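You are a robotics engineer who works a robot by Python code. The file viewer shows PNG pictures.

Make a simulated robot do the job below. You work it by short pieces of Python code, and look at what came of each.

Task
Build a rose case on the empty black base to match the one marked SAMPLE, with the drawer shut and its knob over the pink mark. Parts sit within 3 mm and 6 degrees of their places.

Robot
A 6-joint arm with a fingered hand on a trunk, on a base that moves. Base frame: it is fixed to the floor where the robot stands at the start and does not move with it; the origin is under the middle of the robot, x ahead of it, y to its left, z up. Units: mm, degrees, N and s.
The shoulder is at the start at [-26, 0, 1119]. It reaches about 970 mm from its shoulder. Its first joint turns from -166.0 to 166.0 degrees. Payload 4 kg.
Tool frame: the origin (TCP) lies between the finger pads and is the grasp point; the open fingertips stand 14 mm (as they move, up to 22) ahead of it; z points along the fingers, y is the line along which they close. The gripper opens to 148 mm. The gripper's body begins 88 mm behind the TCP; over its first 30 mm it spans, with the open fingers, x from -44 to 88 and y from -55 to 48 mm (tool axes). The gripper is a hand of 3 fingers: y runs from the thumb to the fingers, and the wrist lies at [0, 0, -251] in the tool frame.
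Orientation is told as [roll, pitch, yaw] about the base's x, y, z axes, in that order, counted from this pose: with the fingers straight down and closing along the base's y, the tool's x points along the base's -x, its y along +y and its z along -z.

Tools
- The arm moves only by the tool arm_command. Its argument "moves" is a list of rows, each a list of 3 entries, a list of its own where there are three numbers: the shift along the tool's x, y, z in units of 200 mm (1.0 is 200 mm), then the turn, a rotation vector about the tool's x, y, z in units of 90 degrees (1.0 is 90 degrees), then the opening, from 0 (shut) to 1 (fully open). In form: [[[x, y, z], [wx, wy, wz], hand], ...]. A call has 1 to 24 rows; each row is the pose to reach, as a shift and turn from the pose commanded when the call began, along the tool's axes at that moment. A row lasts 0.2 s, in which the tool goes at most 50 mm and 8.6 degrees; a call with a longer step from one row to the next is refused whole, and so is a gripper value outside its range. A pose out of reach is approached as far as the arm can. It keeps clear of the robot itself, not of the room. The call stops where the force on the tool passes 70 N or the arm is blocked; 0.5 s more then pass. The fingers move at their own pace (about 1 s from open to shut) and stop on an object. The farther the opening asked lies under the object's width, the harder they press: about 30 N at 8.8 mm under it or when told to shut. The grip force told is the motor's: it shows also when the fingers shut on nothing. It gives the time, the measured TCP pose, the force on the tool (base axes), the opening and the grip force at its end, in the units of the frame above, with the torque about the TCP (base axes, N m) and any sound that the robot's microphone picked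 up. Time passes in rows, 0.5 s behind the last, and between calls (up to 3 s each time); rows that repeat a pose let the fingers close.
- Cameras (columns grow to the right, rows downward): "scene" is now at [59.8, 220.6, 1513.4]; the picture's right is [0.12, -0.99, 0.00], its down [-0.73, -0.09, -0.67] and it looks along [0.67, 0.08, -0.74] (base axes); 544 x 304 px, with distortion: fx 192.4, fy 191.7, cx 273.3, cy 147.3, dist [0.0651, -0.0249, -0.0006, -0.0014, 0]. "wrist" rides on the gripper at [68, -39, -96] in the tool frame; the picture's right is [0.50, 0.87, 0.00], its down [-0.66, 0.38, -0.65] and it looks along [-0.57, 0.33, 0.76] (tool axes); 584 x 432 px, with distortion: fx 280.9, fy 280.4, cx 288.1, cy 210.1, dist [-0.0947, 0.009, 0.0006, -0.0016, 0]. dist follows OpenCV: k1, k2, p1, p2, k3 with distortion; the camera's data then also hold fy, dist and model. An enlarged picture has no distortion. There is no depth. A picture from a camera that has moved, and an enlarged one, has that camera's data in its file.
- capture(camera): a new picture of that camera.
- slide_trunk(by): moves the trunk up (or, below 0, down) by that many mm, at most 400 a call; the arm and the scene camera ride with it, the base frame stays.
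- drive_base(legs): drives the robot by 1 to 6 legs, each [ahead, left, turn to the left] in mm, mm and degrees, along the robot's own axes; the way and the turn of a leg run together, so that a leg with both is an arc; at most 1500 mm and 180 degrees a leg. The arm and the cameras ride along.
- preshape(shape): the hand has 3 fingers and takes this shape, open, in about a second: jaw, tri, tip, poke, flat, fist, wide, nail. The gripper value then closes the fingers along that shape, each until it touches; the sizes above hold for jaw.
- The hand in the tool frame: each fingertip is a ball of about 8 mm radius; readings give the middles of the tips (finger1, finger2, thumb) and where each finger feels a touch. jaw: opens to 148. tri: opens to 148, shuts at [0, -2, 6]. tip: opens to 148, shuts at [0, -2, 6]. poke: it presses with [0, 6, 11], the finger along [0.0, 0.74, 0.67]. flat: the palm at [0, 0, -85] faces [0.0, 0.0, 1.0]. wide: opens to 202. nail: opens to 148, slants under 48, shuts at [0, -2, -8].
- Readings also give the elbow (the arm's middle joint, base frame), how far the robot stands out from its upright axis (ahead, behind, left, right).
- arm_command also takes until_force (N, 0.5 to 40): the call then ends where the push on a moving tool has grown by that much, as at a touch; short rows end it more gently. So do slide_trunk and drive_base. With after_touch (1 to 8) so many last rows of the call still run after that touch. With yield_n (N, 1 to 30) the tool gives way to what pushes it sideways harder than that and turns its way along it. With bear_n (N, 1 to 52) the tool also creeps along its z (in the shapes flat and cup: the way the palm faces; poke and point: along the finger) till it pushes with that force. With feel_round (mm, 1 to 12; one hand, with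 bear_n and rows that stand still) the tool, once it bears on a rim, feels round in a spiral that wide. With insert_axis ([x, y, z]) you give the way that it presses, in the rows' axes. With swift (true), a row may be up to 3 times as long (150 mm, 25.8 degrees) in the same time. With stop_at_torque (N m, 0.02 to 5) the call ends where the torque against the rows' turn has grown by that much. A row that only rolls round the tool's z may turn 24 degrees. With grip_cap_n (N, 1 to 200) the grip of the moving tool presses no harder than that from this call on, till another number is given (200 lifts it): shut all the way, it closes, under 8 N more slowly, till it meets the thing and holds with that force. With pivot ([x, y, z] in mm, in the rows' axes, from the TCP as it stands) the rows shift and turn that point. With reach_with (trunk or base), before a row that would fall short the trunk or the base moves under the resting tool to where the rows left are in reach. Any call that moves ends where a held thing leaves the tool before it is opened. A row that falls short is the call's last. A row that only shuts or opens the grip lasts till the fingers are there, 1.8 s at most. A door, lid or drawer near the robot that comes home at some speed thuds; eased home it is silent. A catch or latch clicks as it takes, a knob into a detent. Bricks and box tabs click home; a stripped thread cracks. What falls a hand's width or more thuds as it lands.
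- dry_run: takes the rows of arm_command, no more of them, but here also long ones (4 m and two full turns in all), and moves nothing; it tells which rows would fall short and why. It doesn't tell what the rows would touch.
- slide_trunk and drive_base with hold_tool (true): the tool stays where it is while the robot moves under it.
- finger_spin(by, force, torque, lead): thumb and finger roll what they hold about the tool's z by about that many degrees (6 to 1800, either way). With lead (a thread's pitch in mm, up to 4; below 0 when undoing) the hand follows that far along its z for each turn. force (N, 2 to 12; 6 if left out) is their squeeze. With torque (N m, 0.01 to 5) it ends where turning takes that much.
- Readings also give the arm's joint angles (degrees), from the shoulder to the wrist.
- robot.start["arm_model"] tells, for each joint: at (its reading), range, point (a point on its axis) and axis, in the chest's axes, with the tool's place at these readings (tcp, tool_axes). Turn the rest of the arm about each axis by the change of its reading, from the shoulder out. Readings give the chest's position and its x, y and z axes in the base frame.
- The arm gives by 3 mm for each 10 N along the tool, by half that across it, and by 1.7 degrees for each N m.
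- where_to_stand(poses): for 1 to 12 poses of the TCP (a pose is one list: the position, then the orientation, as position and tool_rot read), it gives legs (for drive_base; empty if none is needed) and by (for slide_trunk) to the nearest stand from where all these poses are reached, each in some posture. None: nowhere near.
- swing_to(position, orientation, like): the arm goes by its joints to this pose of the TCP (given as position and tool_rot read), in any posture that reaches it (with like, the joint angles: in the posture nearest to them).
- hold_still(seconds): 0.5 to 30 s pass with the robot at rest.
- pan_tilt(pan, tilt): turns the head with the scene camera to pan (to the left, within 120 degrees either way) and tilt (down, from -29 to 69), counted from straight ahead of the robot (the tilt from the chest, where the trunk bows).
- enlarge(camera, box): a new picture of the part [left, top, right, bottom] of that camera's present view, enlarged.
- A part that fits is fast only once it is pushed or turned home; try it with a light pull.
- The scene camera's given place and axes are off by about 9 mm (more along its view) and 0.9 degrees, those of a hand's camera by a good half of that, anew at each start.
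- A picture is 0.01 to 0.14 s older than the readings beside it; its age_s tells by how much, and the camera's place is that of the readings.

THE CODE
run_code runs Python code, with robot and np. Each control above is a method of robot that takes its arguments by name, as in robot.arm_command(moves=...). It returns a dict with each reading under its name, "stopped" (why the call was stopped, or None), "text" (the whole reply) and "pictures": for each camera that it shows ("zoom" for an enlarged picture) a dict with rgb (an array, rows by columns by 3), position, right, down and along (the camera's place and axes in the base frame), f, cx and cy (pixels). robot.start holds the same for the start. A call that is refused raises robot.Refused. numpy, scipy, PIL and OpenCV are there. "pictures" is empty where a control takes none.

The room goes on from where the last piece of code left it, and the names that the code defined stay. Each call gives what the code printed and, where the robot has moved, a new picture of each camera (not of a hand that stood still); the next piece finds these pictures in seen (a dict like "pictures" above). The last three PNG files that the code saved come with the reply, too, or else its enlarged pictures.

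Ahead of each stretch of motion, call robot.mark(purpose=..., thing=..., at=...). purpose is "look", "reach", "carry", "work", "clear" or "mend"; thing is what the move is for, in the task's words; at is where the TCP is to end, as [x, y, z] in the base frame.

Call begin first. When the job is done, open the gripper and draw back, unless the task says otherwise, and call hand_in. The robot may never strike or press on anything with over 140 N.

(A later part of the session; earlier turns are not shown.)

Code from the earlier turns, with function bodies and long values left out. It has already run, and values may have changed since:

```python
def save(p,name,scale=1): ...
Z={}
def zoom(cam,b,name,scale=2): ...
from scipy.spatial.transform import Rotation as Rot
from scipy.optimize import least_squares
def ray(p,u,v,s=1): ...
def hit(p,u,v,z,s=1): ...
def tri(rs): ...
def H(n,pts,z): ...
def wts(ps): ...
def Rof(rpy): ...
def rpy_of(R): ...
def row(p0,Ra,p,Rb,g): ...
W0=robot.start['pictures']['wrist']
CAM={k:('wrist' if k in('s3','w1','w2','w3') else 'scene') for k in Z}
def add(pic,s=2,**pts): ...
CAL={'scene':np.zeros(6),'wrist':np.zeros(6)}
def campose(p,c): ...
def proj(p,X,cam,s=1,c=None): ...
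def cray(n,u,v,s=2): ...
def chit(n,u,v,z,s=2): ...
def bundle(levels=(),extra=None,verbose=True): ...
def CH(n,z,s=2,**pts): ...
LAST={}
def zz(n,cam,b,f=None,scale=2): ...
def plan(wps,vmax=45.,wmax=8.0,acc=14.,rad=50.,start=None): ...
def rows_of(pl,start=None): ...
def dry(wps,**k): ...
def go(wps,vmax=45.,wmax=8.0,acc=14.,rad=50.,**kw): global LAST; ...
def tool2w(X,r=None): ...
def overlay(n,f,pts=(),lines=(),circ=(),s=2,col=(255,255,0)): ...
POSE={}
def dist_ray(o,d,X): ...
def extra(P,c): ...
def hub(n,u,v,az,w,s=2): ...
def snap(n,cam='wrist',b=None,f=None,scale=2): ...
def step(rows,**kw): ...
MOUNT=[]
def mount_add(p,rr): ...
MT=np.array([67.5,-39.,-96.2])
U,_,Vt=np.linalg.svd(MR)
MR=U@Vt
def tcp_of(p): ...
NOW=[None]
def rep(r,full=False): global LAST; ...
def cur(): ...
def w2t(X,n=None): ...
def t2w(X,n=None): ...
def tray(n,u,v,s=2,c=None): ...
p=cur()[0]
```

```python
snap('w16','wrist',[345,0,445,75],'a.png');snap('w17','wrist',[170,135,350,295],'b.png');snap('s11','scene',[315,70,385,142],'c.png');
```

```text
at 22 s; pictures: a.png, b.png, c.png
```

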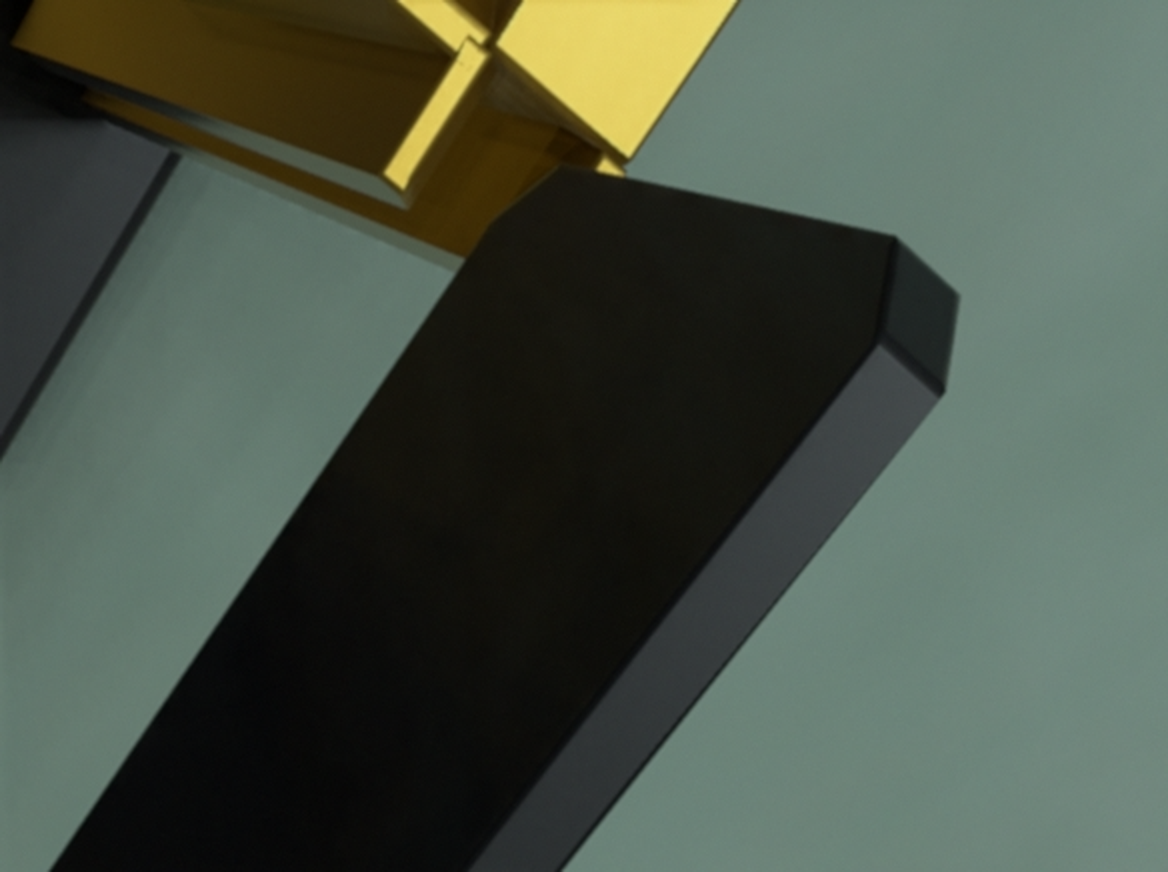

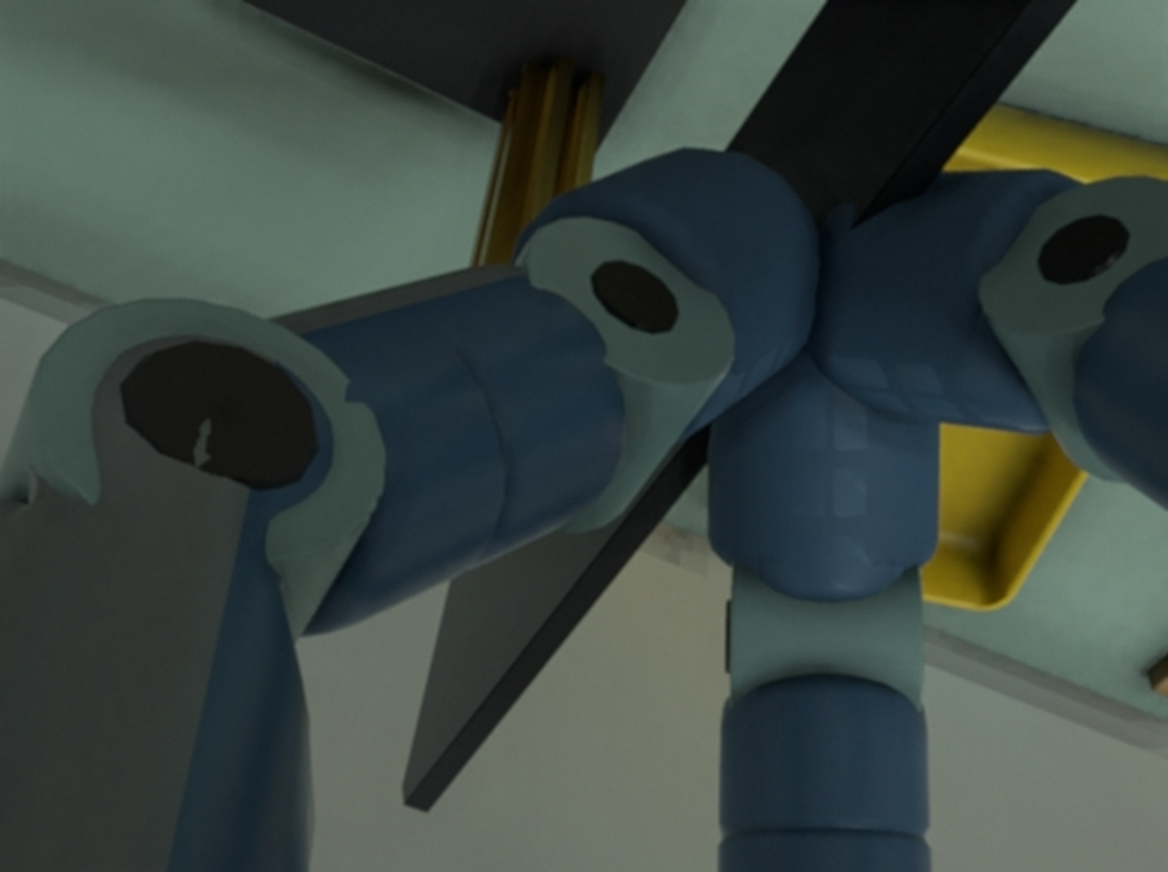

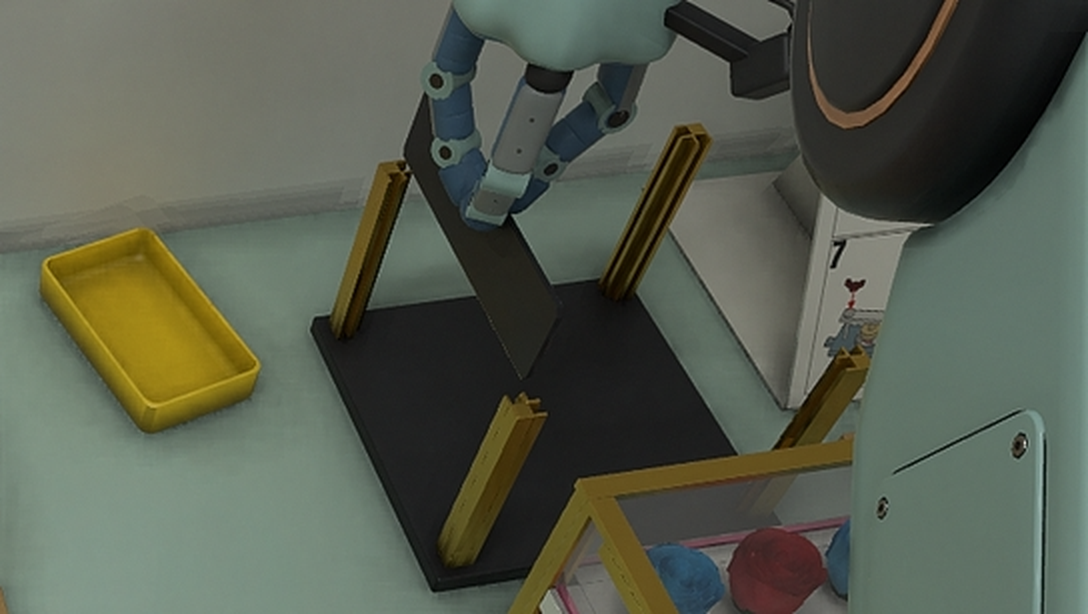

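```python
def panel_pts(L,Hh,c,t):
    # panel frame like the tool's: x along, y across, z down from the top edge
    return dict(A=[L/2-c,-t/2,0],B=[L/2-c,t/2,0],C=[L/2,-t/2,c],D=[L/2,t/2,c],E=[L/2,-t/2,Hh-c],F=[L/2-c,-t/2,Hh],G=[-L/2+c,-t/2,0],H=[-L/2+c,t/2,0],I=[-L/2,-t/2,Hh-c],J=[-L/2+c,-t/2,Hh],K=[-L/2,-t/2,c])
o1=[('w13','A',645,283),('w13','B',712,332),('w13','C',660,176),('w13','D',725,236),('w13','E',336,103),('w13','F',270,160),('w14','G',529,651),('w14','H',580,665),('w14','I',629,122),('w14','J',652,62)]
o2=[('w16','A',878,343),('w16','B',944,394),('w16','C',895,237),('w16','D',960,296),('w16','E',562,167),('w16','F',494,221),('w17','G',404,802),('w17','H',427,811)]
def pres(o,dims,pose):
    M=panel_pts(*dims);R=Rot.from_rotvec(np.radians(pose[3:])).as_matrix()
    return np.concatenate([proj(Z[n],t2w(R@np.array(M[k])+pose[:3],n),'wrist',2)[0]-[u,v] for n,k,u,v in o])
def f(x):
    d=x[:4];a=x[4:10];b=x[10:16]
    Ra_=tcp_of(Z['w13'])[1]@Rot.from_rotvec(np.radians(a[3:])).as_matrix()
    return np.concatenate([pres(o1,d,a)/1.5,pres(o2,d,b)/1.5,[(t2w(a[:3],'w13')[0][2]-841.2)/.2,Ra_[2,0]/.001,Ra_[2,1]/.03]])
s=least_squares(f,[163,40,3,3,0,-4,-4,0,0,0,0,-3,-4,0,0,0]);np.set_printoptions(precision=2);print(s.x[:4],s.x[4:10],s.x[10:],np.sqrt(np.mean(s.fun**2)));np.set_printoptions(precision=1)
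DIMS=s.x[:4];PP=s.x[10:]
snap('w18','wrist',[0,55,125,150],'a.png');snap('w19','wrist',[205,115,305,190],'b.png');snap('s12','scene',[327,80,357,125],'c.png');
```

```text
[164.1   44.05   2.6    2.87] [-0.1  -6.33 -3.9  -0.22  0.01 -0.32] [-0.17 -4.02 -4.04 -1.65 -0.48  0.64] 3.4322586950551677
at 22 s; pictures: a.png, b.png, c.png
```

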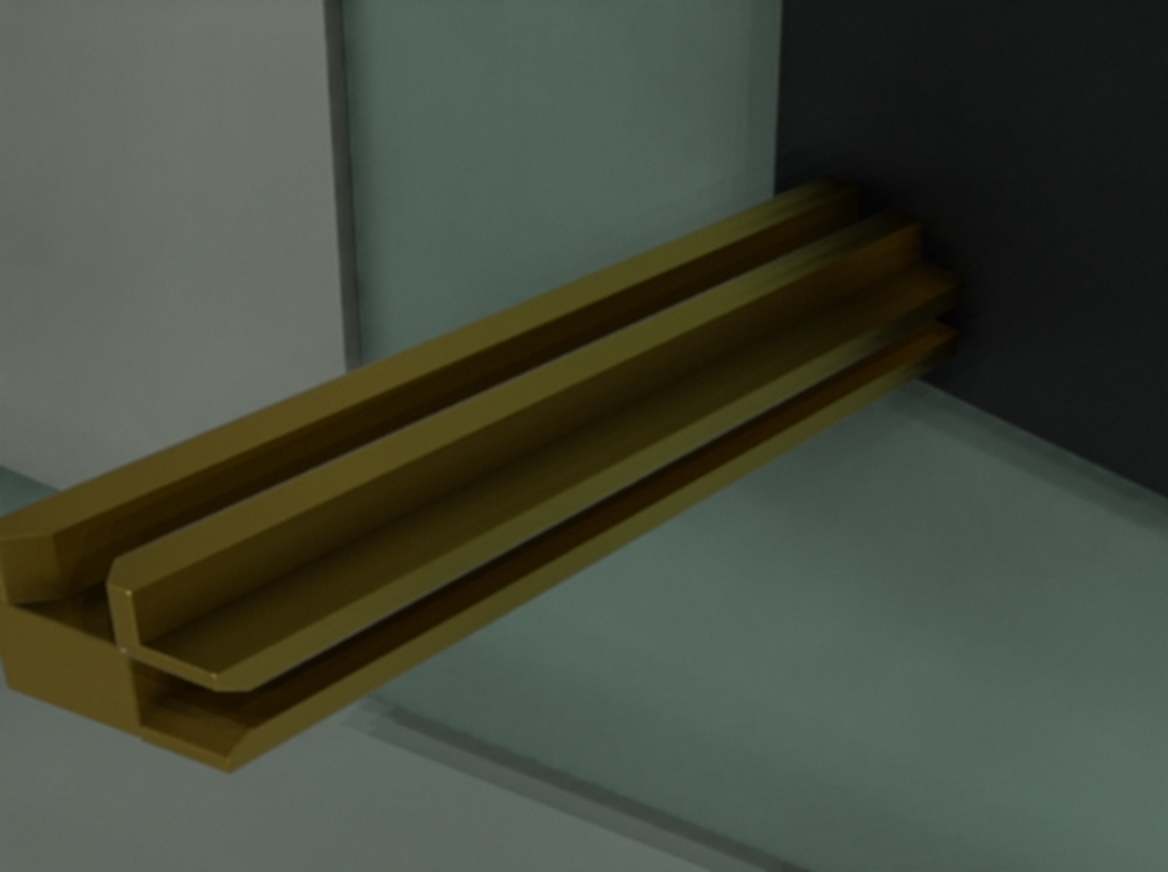

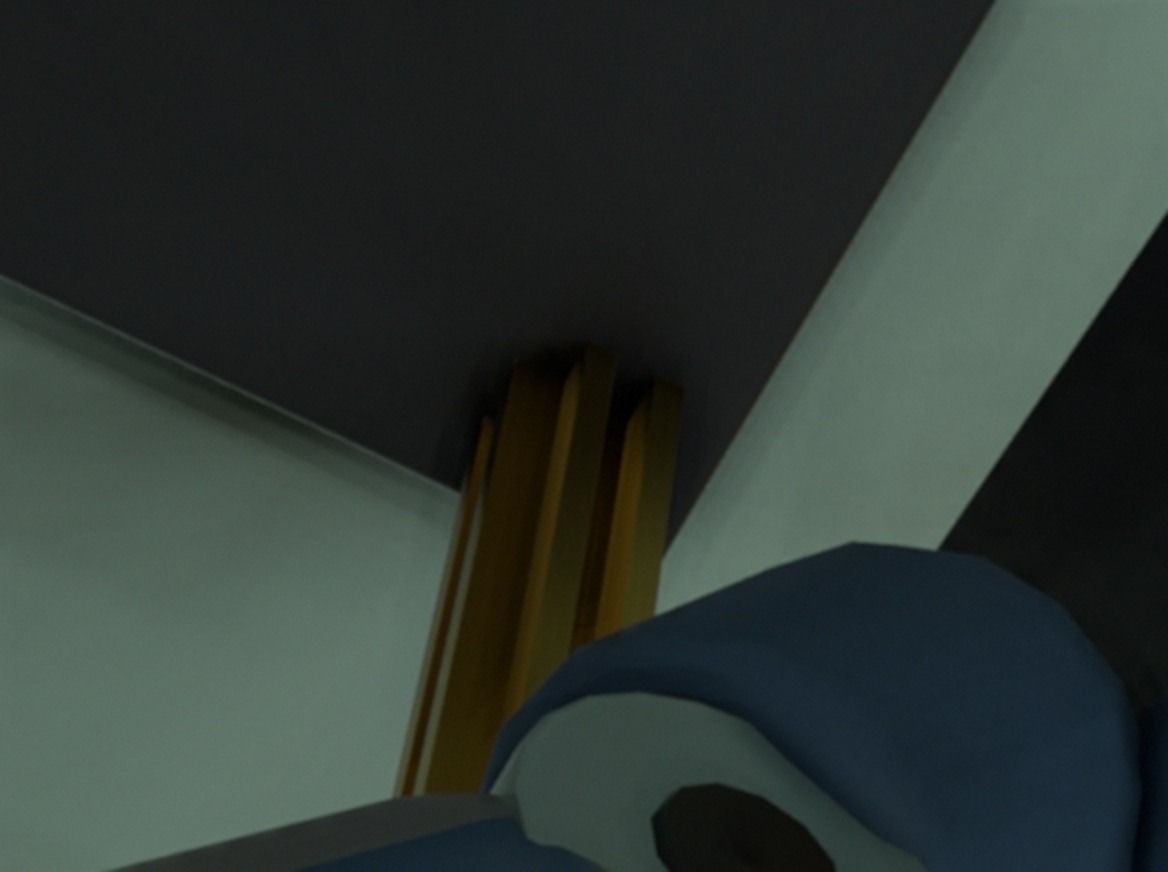

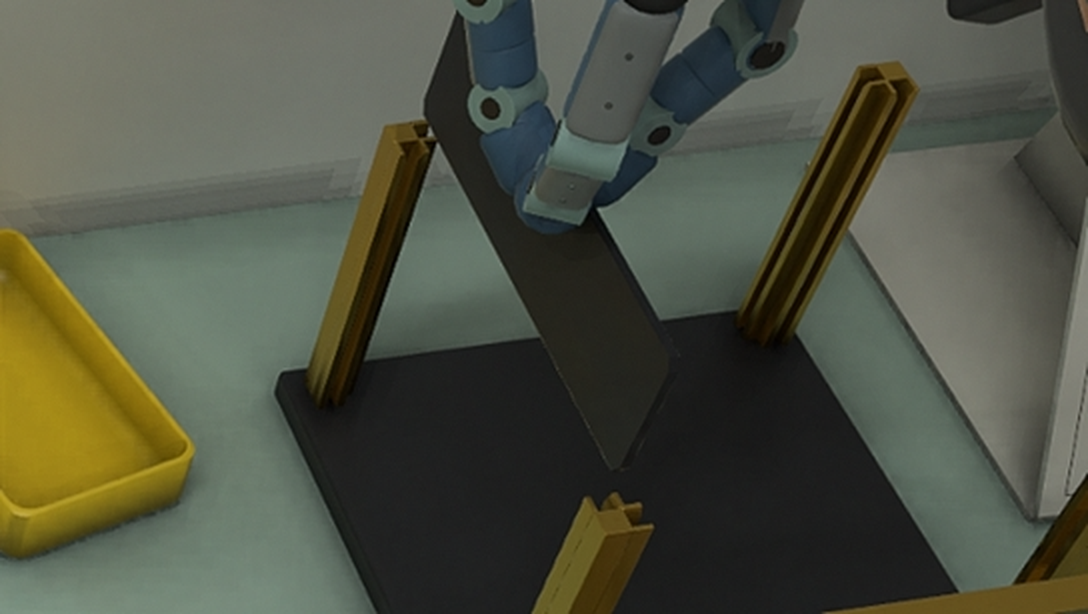

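```python
print(np.round(f(s.x)[:36].reshape(-1,2)*1.5,1))
o1=[o for o in o1 if o[1] not in 'IJ']
s=least_squares(f,s.x);np.set_printoptions(precision=2);print(s.x[:4],s.x[4:10],s.x[10:],np.sqrt(np.mean(s.fun**2)))
DIMS=s.x[:4];PP=s.x[10:]
SG=dict(NL=(-1,1),FL=(1,1),FR=(1,-1),NR=(-1,-1))
def c2w(C,X):
    X=np.atleast_2d(np.array(X,float));R=Rot.from_euler('z',C[2],degrees=True).as_matrix();return X@R.T+[C[0],C[1],0]
def postpt(C,D,post,a,b,z):
    sx,sy=SG[post];e=dict(D);e[0]=0;e['0']=0
    return c2w(C,[sx*(D['Hs']-e[a]),sy*(D['Hs']-e[b]),D[z]])[0]
PO=[('w18','FR','W','I','zt',129,591,2),('w18','FR','I','W','zt',218,678,2),('w18','FR','0','W','zt',229,771,2),('w18','FR','0','B','zt',140,740,2),('w18','FR','0','0','zt',10,690,3),
('w18','FR','W','I','zb',921,222,3),('w18','FR','I','W','zb',961,281,3),('w18','FR','W','r1','zb',858,188,3),('w18','FR','I','I','zb',921,260,3),
('w19','FL','W','I','zb',588,343,2),('w19','FL','W','r2','zb',615,353,2),('w19','FL','W','r1','zb',657,378,2),('w19','FL','W','0','zb',683,389,2),
('w16','NL','B','B','zt',497,47,2),('w16','NL','B','0','zt',627,160,2),('w16','NL','W','I','zt',385,175,2),('w16','NL','W','B','zt',405,192,2),
('w6','NL','0','0','zt',757,329,8),('w6','FL','0','0','zt',391,847,8),('s12','NL','0','0','zt',606,535,6),('s12','FL','0','0','zt',384,125,6),('s12','FR','0','0','zt',899,62,6),('s8','NR','0','0','zt',859,306,6)]
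DK=['Hs','zt','zb','B','W','I','r1','r2']
def fp(x):
    C=x[:3];D=dict(zip(DK,x[3:]))
    return np.concatenate([(proj(Z[n],postpt(C,D,po,a,b,z),CAM[n],2)[0]-[u,v])/sg for n,po,a,b,z,u,v,sg in PO])
s2=least_squares(fp,[863,-215,-.8,91.5,917,800,7.5,14,8.3,2,6.3],loss='soft_l1');CB=s2.x[:3];DD=dict(zip(DK,s2.x[3:]));print(CB,DD)
for o,e in zip(PO,s2.fun.reshape(-1,2)): print(o[:5],e*o[7])
def w2c(X,C=None):
    C=CB if C is None else C;R=Rot.from_euler('z',C[2],degrees=True).as_matrix();return (np.atleast_2d(X)-[C[0],C[1],0])@R
Rp=Rot.from_rotvec(np.radians(PP[3:])).as_matrix();L,Hh=DIMS[:2]
print(w2c(t2w(np.array([[L/2,0,Hh],[-L/2,0,Hh],[L/2,0,0],[-L/2,0,0]])@Rp.T+PP[:3])),'groove line',DD['Hs']-(DD['r1']+DD['r2'])/2,'groove floor',DD['Hs']-DD['B'])
np.set_printoptions(precision=1)
```

```text
[[ -8.6  -4.9]
 [-11.2   1.9]
 [ 11.2   3.9]
 [  9.9   0.6]
 [ -4.7  -3.4]
 [  2.9   1.2]
 [  0.7  -1.9]
 [ -0.8  -0.4]
 [  1.   -1.9]
 [ -0.4   4.9]
 [ -7.7  -6.4]
 [-10.6  -0.5]
 [ 11.2   4.3]
 [  8.5   2.8]
 [ -4.9  -3. ]
 [  2.8   3. ]
 [  0.6   0.5]
 [  0.6  -0.5]]
[163.82  41.05   2.58   2.91] [ 0.03 -6.3  -3.9   0.92 -0.17 -0.26] [ 0.12 -3.84 -3.67 -0.25 -0.96  0.87] 3.4261550402009373
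[ 863.1  -216.22   -0.76] {'Hs': np.float64(90.53976139880702), 'zt': np.float64(916.5091466468875), 'zb': np.float64(802.4033074234793), 'B': np.float64(8.267128831948988), 'W': np.float64(14.33348183392952), 'I': np.float64(9.427574872130208), 'r1': np.float64(2.552699305902906), 'r2': np.float64(6.977906674146062)}
('w18', 'FR', 'W', 'I', 'zt') [2.53 6.13]
('w18', 'FR', 'I', 'W', 'zt') [-2.3   0.52]
('w18', 'FR', '0', 'W', 'zt') [0.5  0.77]
('w18', 'FR', '0', 'B', 'zt') [-0.42 -2.16]
('w18', 'FR', '0', '0', 'zt') [3.41 0.23]
('w18', 'FR', 'W', 'I', 'zb') [-1.34 -2.06]
('w18', 'FR', 'I', 'W', 'zb') [-0.65 -1.05]
('w18', 'FR', 'W', 'r1', 'zb') [-1.64  0.28]
('w18', 'FR', 'I', 'I', 'zb') [-4.6  -1.76]
('w19', 'FL', 'W', 'I', 'zb') [ 2.49 -0.42]
('w19', 'FL', 'W', 'r2', 'zb') [-0.64  1.52]
('w19', 'FL', 'W', 'r1', 'zb') [ 0.16 -2.07]
('w19', 'FL', 'W', '0', 'zb') [-1.34 -0.82]
('w16', 'NL', 'B', 'B', 'zt') [ 0.22 -0.55]
('w16', 'NL', 'B', '0', 'zt') [2.17 1.19]
('w16', 'NL', 'W', 'I', 'zt') [-0.16  0.73]
('w16', 'NL', 'W', 'B', 'zt') [-1.4  -0.67]
('w6', 'NL', '0', '0', 'zt') [-0.07 -6.49]
('w6', 'FL', '0', '0', 'zt') [ 1.18 -9.17]
('s12', 'NL', '0', '0', 'zt') [ 3.92 -1.76]
('s12', 'FL', '0', '0', 'zt') [3.85 1.34]
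('s12', 'FR', '0', '0', 'zt') [ 0.83 -0.19]
('s8', 'NR', '0', '0', 'zt') [4.05 0.05]
[[-79.14  84.82 927.96]
 [ 84.63  81.85 930.69]
 [-79.83  84.43 969.  ]
 [ 83.94  81.45 971.73]] groove line 85.77445840878254 groove floor 82.27263256685802
at 22 s; pictures: none, as the robot has not moved
```

```python
def panel_pts(L,Hh,c,t,cz):
    return dict(A=[L/2-c,-t/2,0],B=[L/2-c,t/2,0],C=[L/2,-t/2,cz],D=[L/2,t/2,cz],E=[L/2,-t/2,Hh-cz],F=[L/2-c,-t/2,Hh],G=[-L/2+c,-t/2,0],H=[-L/2+c,t/2,0],I=[-L/2,-t/2,Hh-cz],J=[-L/2+c,-t/2,Hh],K=[-L/2,-t/2,cz])
o1+=[('w14','I',629,122),('w14','J',652,62)]
def f(x):
    d=x[:5];a=x[5:11];b=x[11:17]
    Ra_=tcp_of(Z['w13'])[1]@Rot.from_rotvec(np.radians(a[3:])).as_matrix()
    return np.concatenate([pres(o1,d,a)/1.5,pres(o2,d,b)/1.5,[(t2w(a[:3],'w13')[0][2]-841.2)/.2,Ra_[2,0]/.001,Ra_[2,1]/.03]])
s=least_squares(f,[163,40,3,3,4,0,-4,-4,0,0,0,0,-3,-4,0,0,0]);np.set_printoptions(precision=2);print(s.x[:5],s.x[5:11],s.x[11:],np.sqrt(np.mean(s.fun**2)),'\nsd',np.sqrt(np.diag(np.linalg.inv(s.jac.T@s.jac)))[11:])
DIMS=s.x[:5];PP=s.x[11:]
def panel_world(DIMS,PP,n=None):
    Rp=Rot.from_rotvec(np.radians(PP[3:])).as_matrix();L,Hh,c,t,cz=DIMS
    ring=np.array([[L/2-c,0,0],[L/2,0,cz],[L/2,0,Hh-cz],[L/2-c,0,Hh],[-L/2+c,0,Hh],[-L/2,0,Hh-cz],[-L/2,0,cz],[-L/2+c,0,0],[L/2-c,0,0]])
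    return [t2w((ring+[0,y,0])@Rp.T+PP[:3],n) for y in (-t/2,t/2)]
def panel_rel(DIMS,PP):
    Rp=Rot.from_rotvec(np.radians(PP[3:])).as_matrix();L,Hh=DIMS[:2]
    return w2c(t2w(np.array([[L/2,0,Hh],[-L/2,0,Hh],[L/2,0,0],[-L/2,0,0]])@Rp.T+PP[:3]))
print(panel_rel(DIMS,PP));np.set_printoptions(precision=1)
def post_lines(C=None,D=None):
    C=CB if C is None else C;D=D or DD;out=[]
    prof=[('0','0'),('W','0'),('W','r1'),('B','r1'),('B','r2'),('W','r2'),('W','I'),('I','I'),('I','W'),('r2','W'),('r2','B'),('r1','B'),('r1','W'),('0','W'),('0','0')]
    for po in SG:
        for z in ('zt','zb'): out.append([postpt(C,D,po,a,b,z) for a,b in prof])
    return out
overlay('s12','a.png',lines=panel_world(DIMS,PP)+post_lines())
```

```text
[164.23  45.03   2.56   2.91   3.96] [-0.1  -6.17 -3.9  -0.11 -0.01 -0.25] [-0.14 -3.87 -3.98 -1.45 -0.52  0.77] 1.316624694364846 
sd [0.15 0.12 0.26 0.1  0.07 0.06]
[[-79.36  85.63 924.94]
 [ 84.84  82.94 926.41]
 [-79.79  84.25 969.95]
 [ 84.42  81.56 971.41]]
at 22 s; pictures: a.png
```

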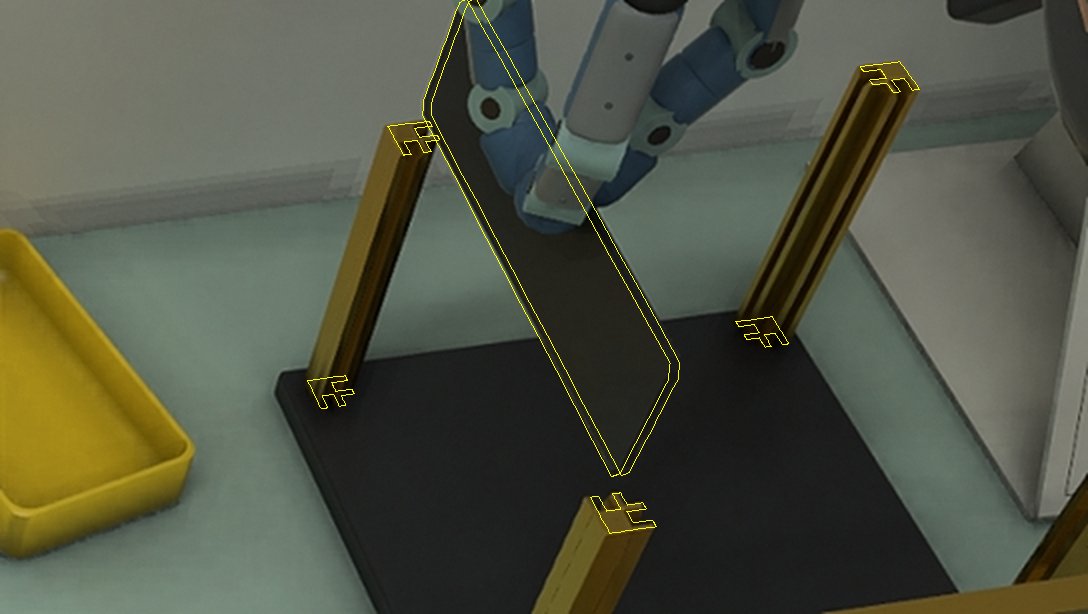

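```python
def obj_to(PP,Xw,Rw):
    """tool pose that puts the object frame (PP in the tool) at Xw,Rw"""
    Rp=Rot.from_rotvec(np.radians(PP[3:])).as_matrix();Rt=Rw@Rp.T;return np.array(Xw)-Rt@PP[:3],Rt
GL=DD['Hs']-(DD['r1']+DD['r2'])/2
X=c2w(CB,[0,GL,DD['zt']+3+DIMS[1]])[0];Rw=Rof([0.4,0,CB[2]])
p,R=obj_to(PP,X,Rw);print(p,rpy_of(R))
r=go([(p,R,None)],vmax=8,acc=4)
snap('w20','wrist',[345,0,445,75],'a.png');snap('w21','wrist',[180,225,280,300],'b.png');snap('s13','scene',[327,80,357,125],'c.png');
```

```text
[ 864.1 -126.7  960.5] [-1.   0.5  0. ]
t 23.3 tcp [ 865.1 -125.2  961.5] [-1.02, 0.58, 0.11] | read [864.9, -126.5, 960.4] F [0.0, -1.1, -0.9] T [0.01, -0.03, -0.02] w 2.5 ff 20.0 stop None 
  q [19.2, 47.6, 0.0, 56.3, 1.5, 68.8, -109.6] tips [[5.5, 4.5, 4.8], [-5.5, 3.6, 5.5], [0.5, -8.2, 5.6]] {'touch': [None, None, [0.5, -3.7, 5.1]]}
at 23 s; pictures: scene, wrist, a.png, b.png, c.png
```

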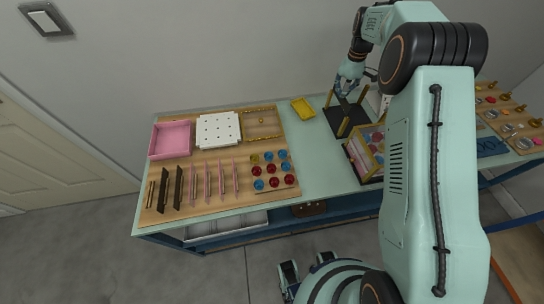

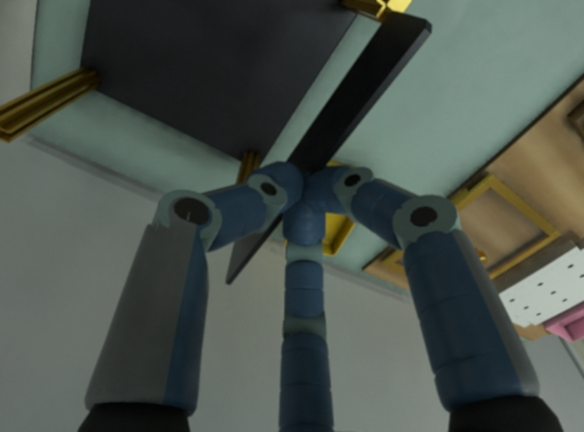

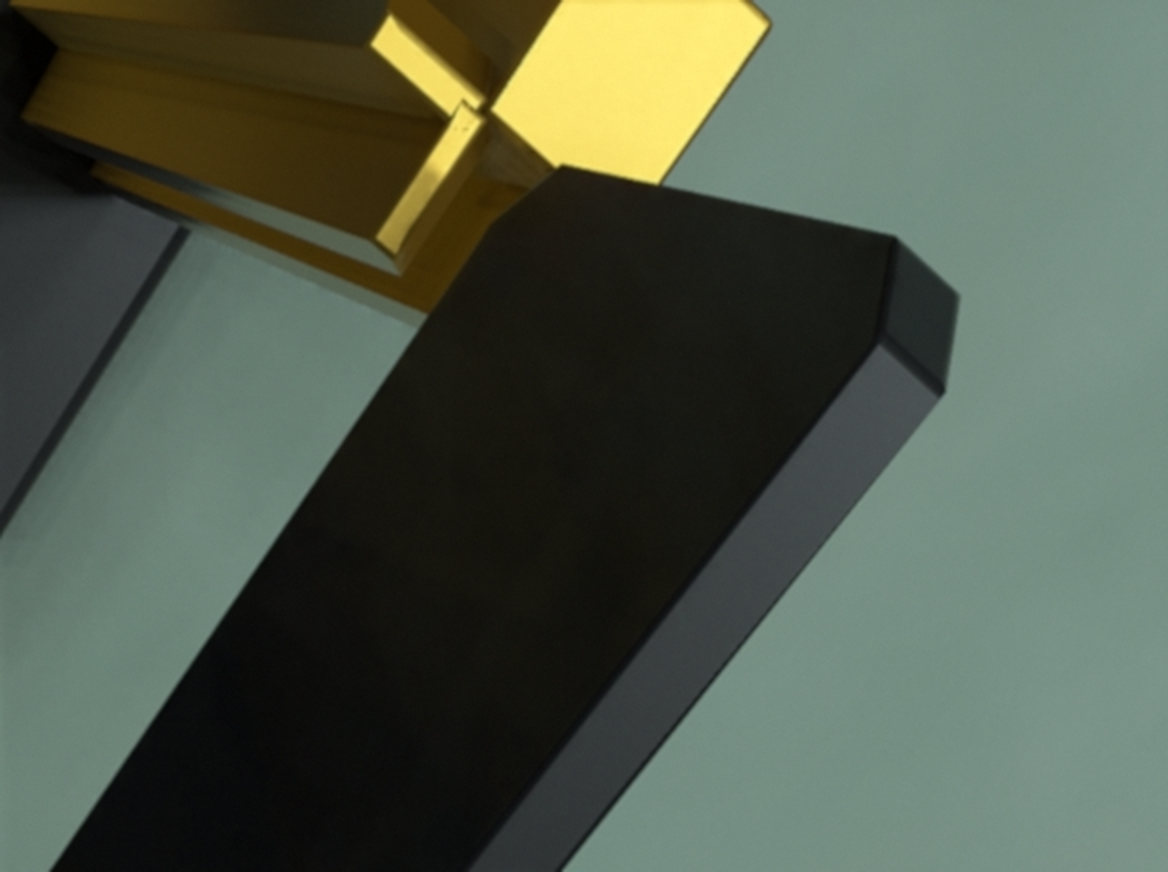

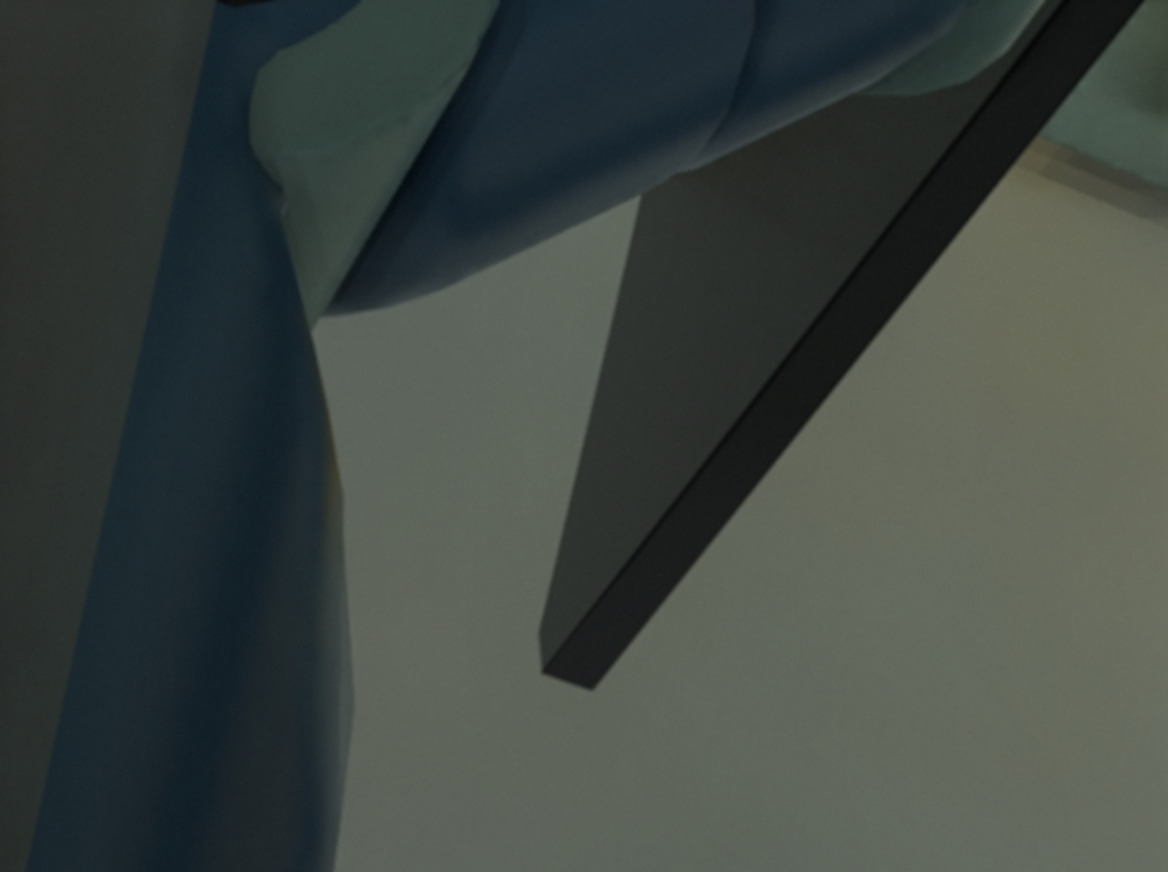

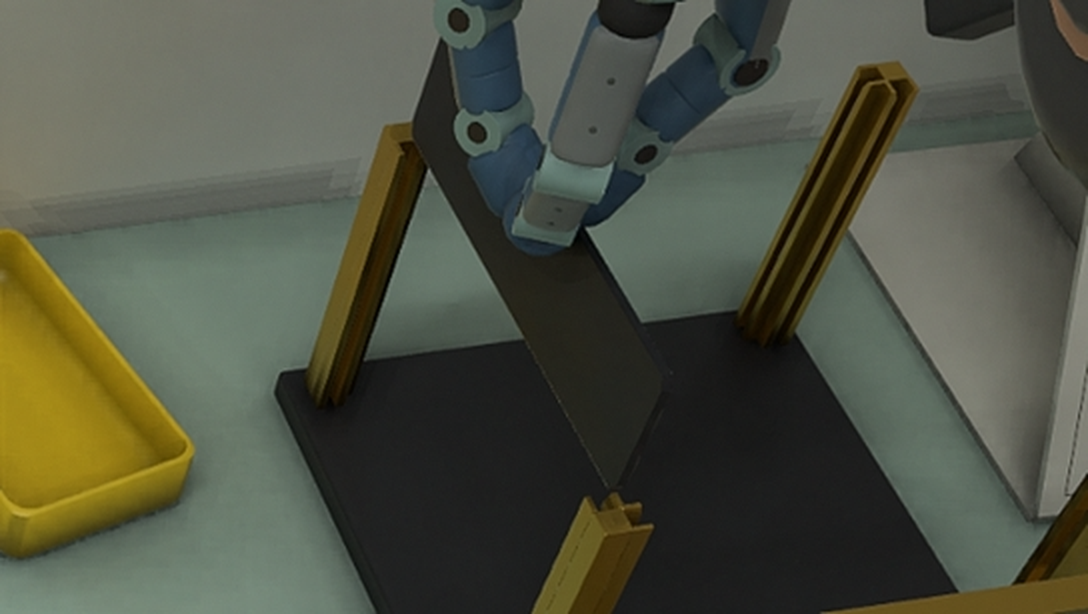

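```python
np.set_printoptions(precision=2)
for a,b,u,v in [('B','B',492,110),('0','0',771,23),('W','I',376,238),('W','B',396,256),('I','W',372,45)]:
    X=postpt(CB,DD,'NL',a,b,'zt');print(a,b,proj(Z['w20'],X,'wrist',2)[0]-[u,v],chit('w20',u,v,DD['zt'])-X)
X=postpt(CB,DD,'NL','W','I','zb');print(chit('w20',24,120,DD['zb'])-X)
o2=o2[:6]+[('w21','G',542,672),('w21','H',593,690),('w21','K',539,634)]
s=least_squares(f,s.x);print(s.x[:5],s.x[5:11],s.x[11:],np.sqrt(np.mean(s.fun**2)))
DIMS=s.x[:5];PP=s.x[11:]
print(panel_rel(DIMS,PP));np.set_printoptions(precision=1)
```

```text
B B [-23.02 -40.48] [0.53 1.88 0.  ]
0 0 [-24.57 -36.23] [0.32 1.86 0.  ]
W I [-22.57 -38.83] [0.56 1.86 0.  ]
W B [-23.45 -40.39] [0.58 1.95 0.  ]
I W [-24.32 -38.1 ] [0.44 1.81 0.  ]
[1.3  1.96 0.  ]
[164.23  45.04   2.55   2.91   3.98] [-0.1  -6.17 -3.9  -0.11 -0.01 -0.25] [-0.18 -3.89 -4.27 -1.5  -0.51  0.69] 1.2727287959014493
[[-81.04  87.35 920.94]
 [ 83.19  87.87 920.74]
 [-80.99  86.98 965.97]
 [ 83.24  87.5  965.78]]
at 23 s; pictures: none, as the robot has not moved
```

```python
rows=[([-0.5,0,-d],None) for d in np.linspace(5,122,24)]
r=step(rows,until_force=6)
```

```text
t 28.4 tcp [ 864.3 -125.6  840.2] [-1.02, 0.49, 0.16] | read [863.6, -126.4, 840.5] F [2.5, 2.6, 2.4] T [-0.01, -0.02, 0.04] w 2.5 ff 20.4 stop None 
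  q [18.8, 56.5, 0.0, 59.3, 1.7, 56.8, -109.6] tips [[5.5, 4.5, 4.8], [-5.6, 4.8, 5.6], [0.5, -8.2, 5.6]] {'touch': [None, None, [-0.3, -2.8, 4.3]]}
at 28 s; pictures: scene, wrist
```

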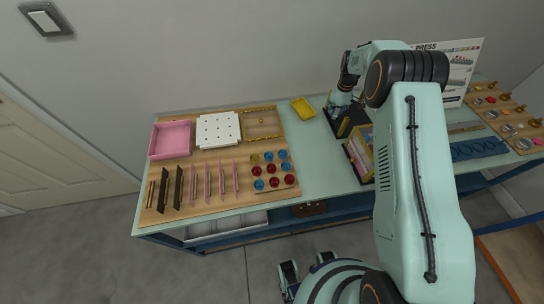

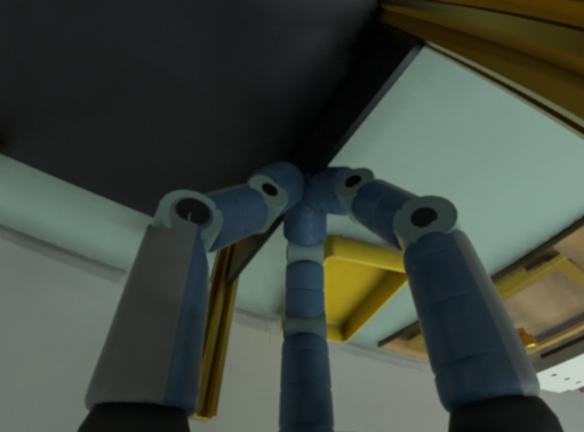

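```python
snap('w22','wrist',[330,0,470,105],'a.png');snap('w23','wrist',[175,215,285,300],'b.png');snap('s14','scene',[318,95,360,140],'c.png');
```

```text
at 28 s; pictures: a.png, b.png, c.png
```

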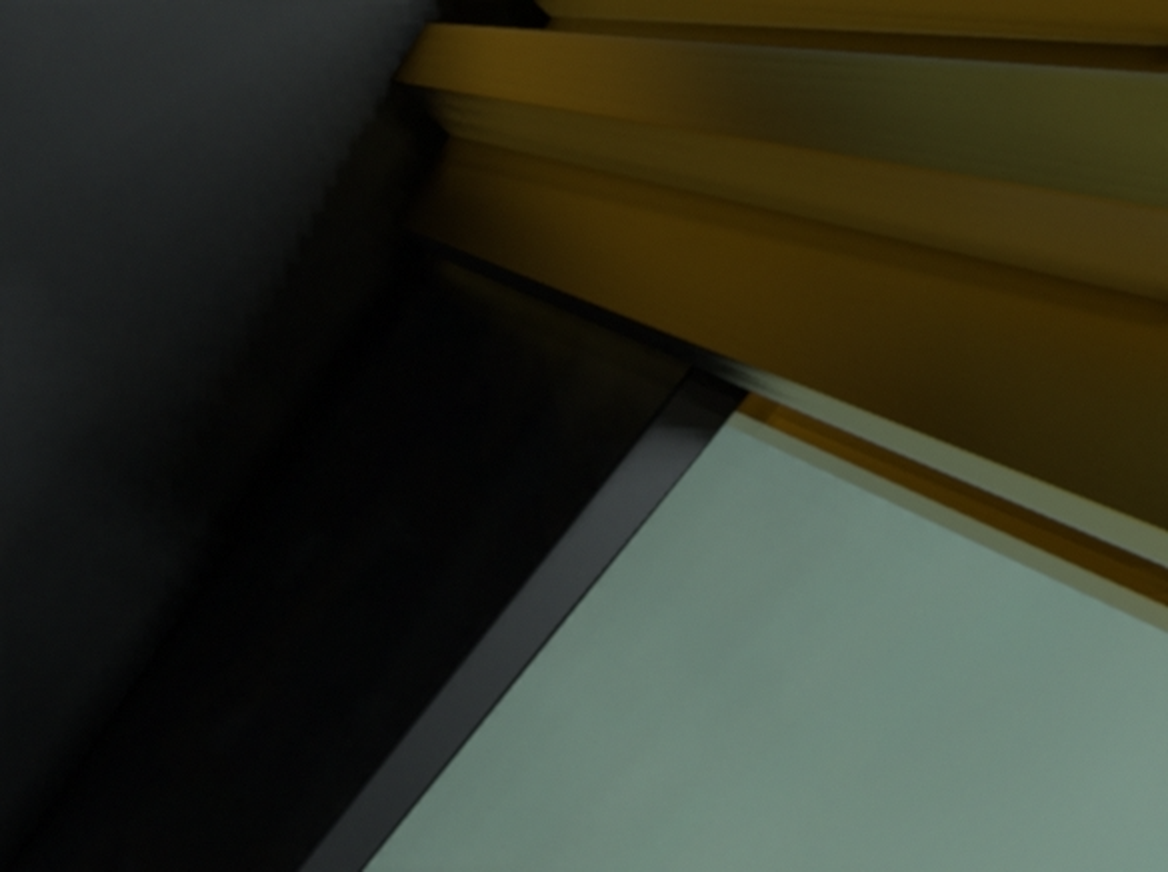

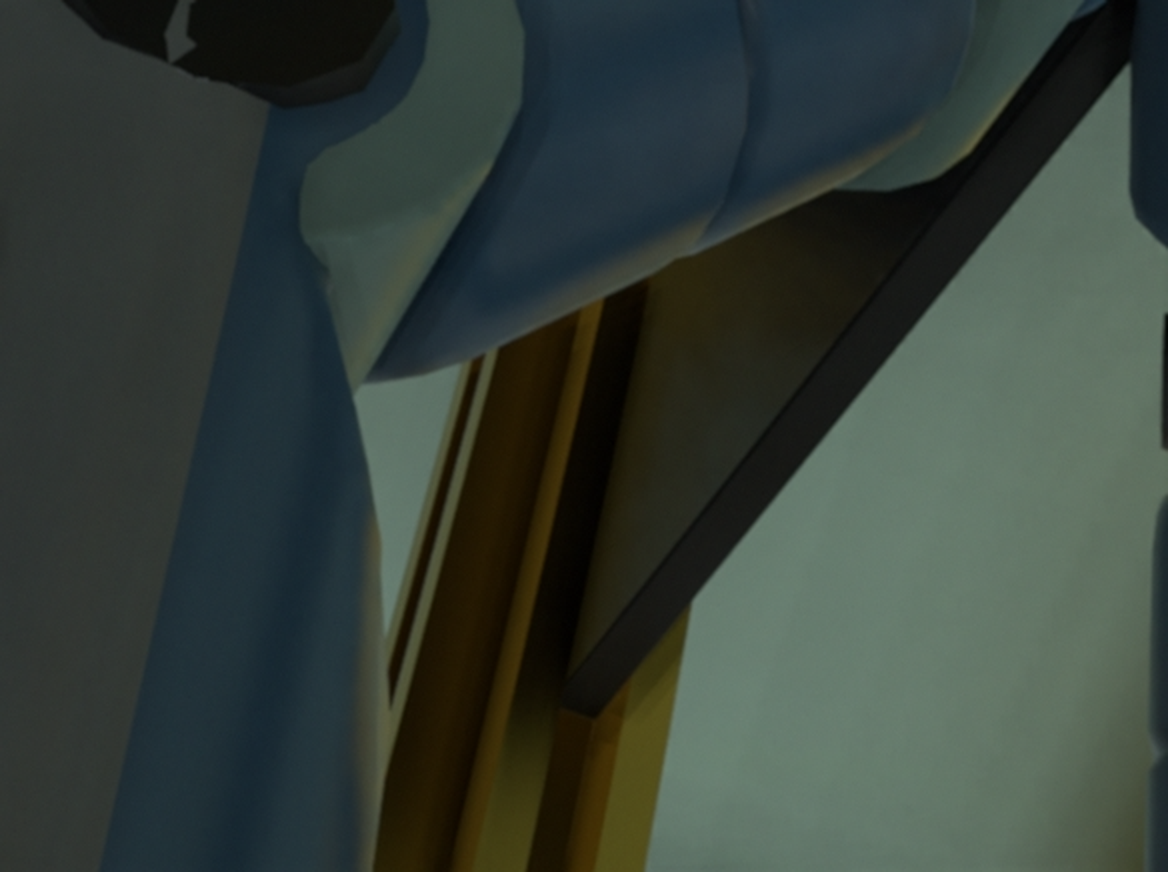

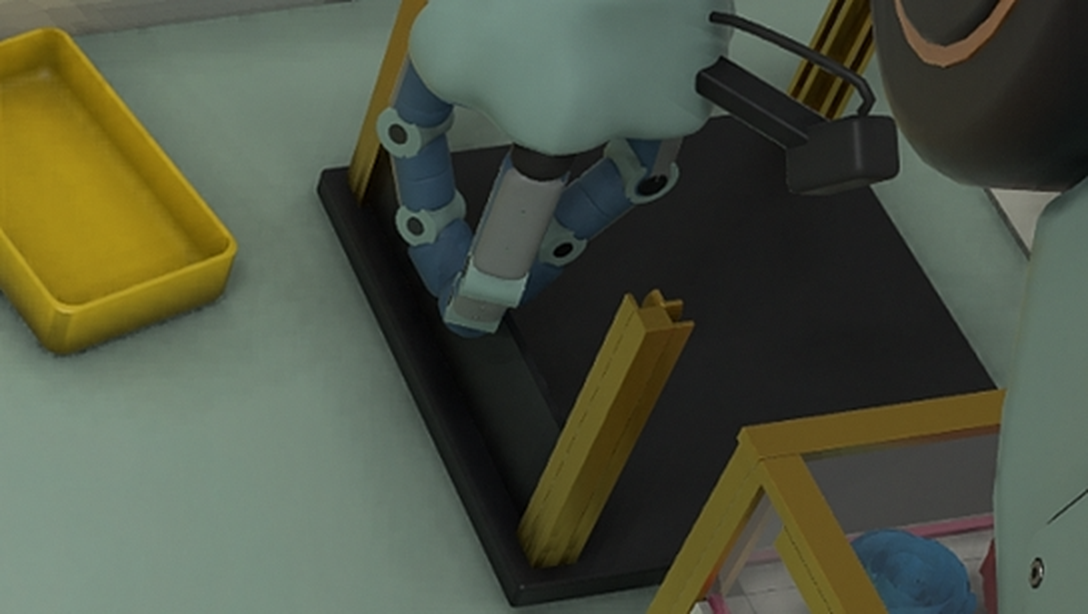

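```python
print(tri([cray('w20',24,120),cray('w22',410,232)]),tri([cray('w20',58,47),cray('w22',447,135)]))
print('panel top far', w2c(t2w(Rot.from_rotvec(np.radians(PP[3:])).as_matrix()@[-80,0,0]+PP[:3])))
r=step([([0.3,0.4,-d],None) for d in (1.5,3,4.5,6)],until_force=4)
```

```text
(array([ 789.1, -132.5,  804.2]), [0.2, 0.2]) (array([ 783.9, -132. ,  797.1]), [0.2, 0.2])
panel top far [[ 80.2  87.1 844.6]]
t: 29.6
position: [863.6, -126.2, 840.5]
tool_rot: [-0.9, 0.5, 0.1]
wrist_force: [0.2, 1.7, 1.9]
torque: [0.01, 0.04, -0.01]
grip_width: 2.6
finger_force: 20.0
shape: jaw
fingertips: [[5.5, 4.5, 4.8], [-5.6, 4.8, 5.6], [0.5, -8.2, 5.6]]
touch: [-, -, [0.3, -3.6, 4.6]]
joint angles: [18.8, 56.6, 0.0, 59.1, 1.7, 57.0, -109.6]
elbow: [574.3, -17.3, 1247.0]
joints allow a turn about the tool's z of: [280.0, -60.0]
trunk travel left (down, up): [-269.0, 48.0]
robot x, y, heading: [264.6, 94.6, -0.0]
stands out: [657.0, 282.0, 347.0, 275.0]
chest position: [208.3, 90.8, 1122.3]
chest axes: [[0.9904, 0.0006, -0.1383], [-0.0007, 1.0, -0.0001], [0.1383, 0.0002, 0.9904]]
head pan, tilt: [-12.0, 55.9]
stops so far: 1
stopped in row 3: the force on the tool changed by as much as was asked; the commanded pose now lies on the row's line, as far along as the tool got
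t 29.6 tcp [ 864.4 -125.5  840.3] [-1.03, 0.55, 0.15] | read [863.6, -126.2, 840.5] F [0.2, 1.7, 1.9] T [0.01, 0.04, -0.01] w 2.6 ff 20.0 stop stopped in row 3: the force on the tool changed by as much as was asked; the commanded pose now lies on the row's line, as far along as the tool got 
  q [18.8, 56.6, 0.0, 59.1, 1.7, 57.0, -109.6] tips [[5.5, 4.5, 4.8], [-5.6, 4.8, 5.6], [0.5, -8.2, 5.6]] {'touch': [None, None, [0.3, -3.6, 4.6]], 'stopped in row 3': "the force on the tool changed by as much as was asked; the commanded pose now lies on the row's line, as far along as the tool got"}
at 30 s; pictures: scene, wrist
```

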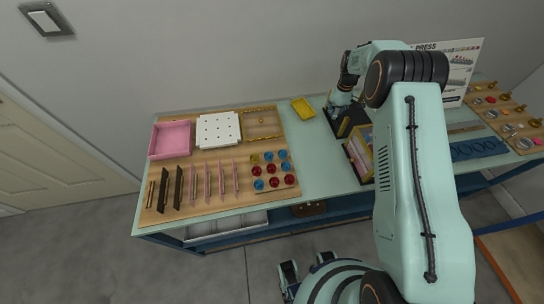

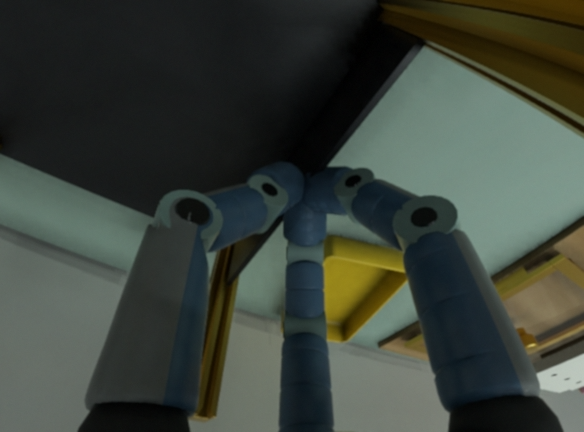

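```python
p=cur()[0]
robot.mark(purpose='clear',thing='dark wall panel 1',at=[760,-120,1000])
r=step([([0,0,0],30)])
r=go([(p+[0,0,135],[0,0,-0.8],None),([760,-120,1000],None,33)],rad=30)
snap('w24','wrist',[100,0,340,180],'a.png');
```

```text
t 30.8 tcp [ 862.5 -128.7  839.5] [-0.98, 0.58, 0.07] | read [863.2, -127.9, 839.6] F [-0.6, 0.2, -0.5] T [0.03, -0.02, 0.03] w 32.1 ff 0.1 stop None 
  q [18.9, 56.4, 0.0, 59.4, 1.7, 56.9, -109.7] tips [[20.3, 11.8, 5.9], [-21.5, 12.1, 6.2], [-1.0, -22.2, 5.8]] {'mean force': [0.81, 0.82, 0.58]}
t 32.8 tcp [ 761.4 -116.6  998.9] [-0.15, -0.05, -0.39] | read [760.0, -117.7, 999.0] F [0.2, 0.8, -0.4] T [0.01, 0.02, -0.04] w 33.1 ff 0.1 stop None 
  q [22.5, 28.2, 0.0, 86.6, 3.4, 57.8, -113.7] tips [[20.3, 11.8, 5.9], [-21.5, 12.1, 6.2], [0.1, -24.4, 6.0]] {}
at 33 s; pictures: scene, wrist, a.png
```

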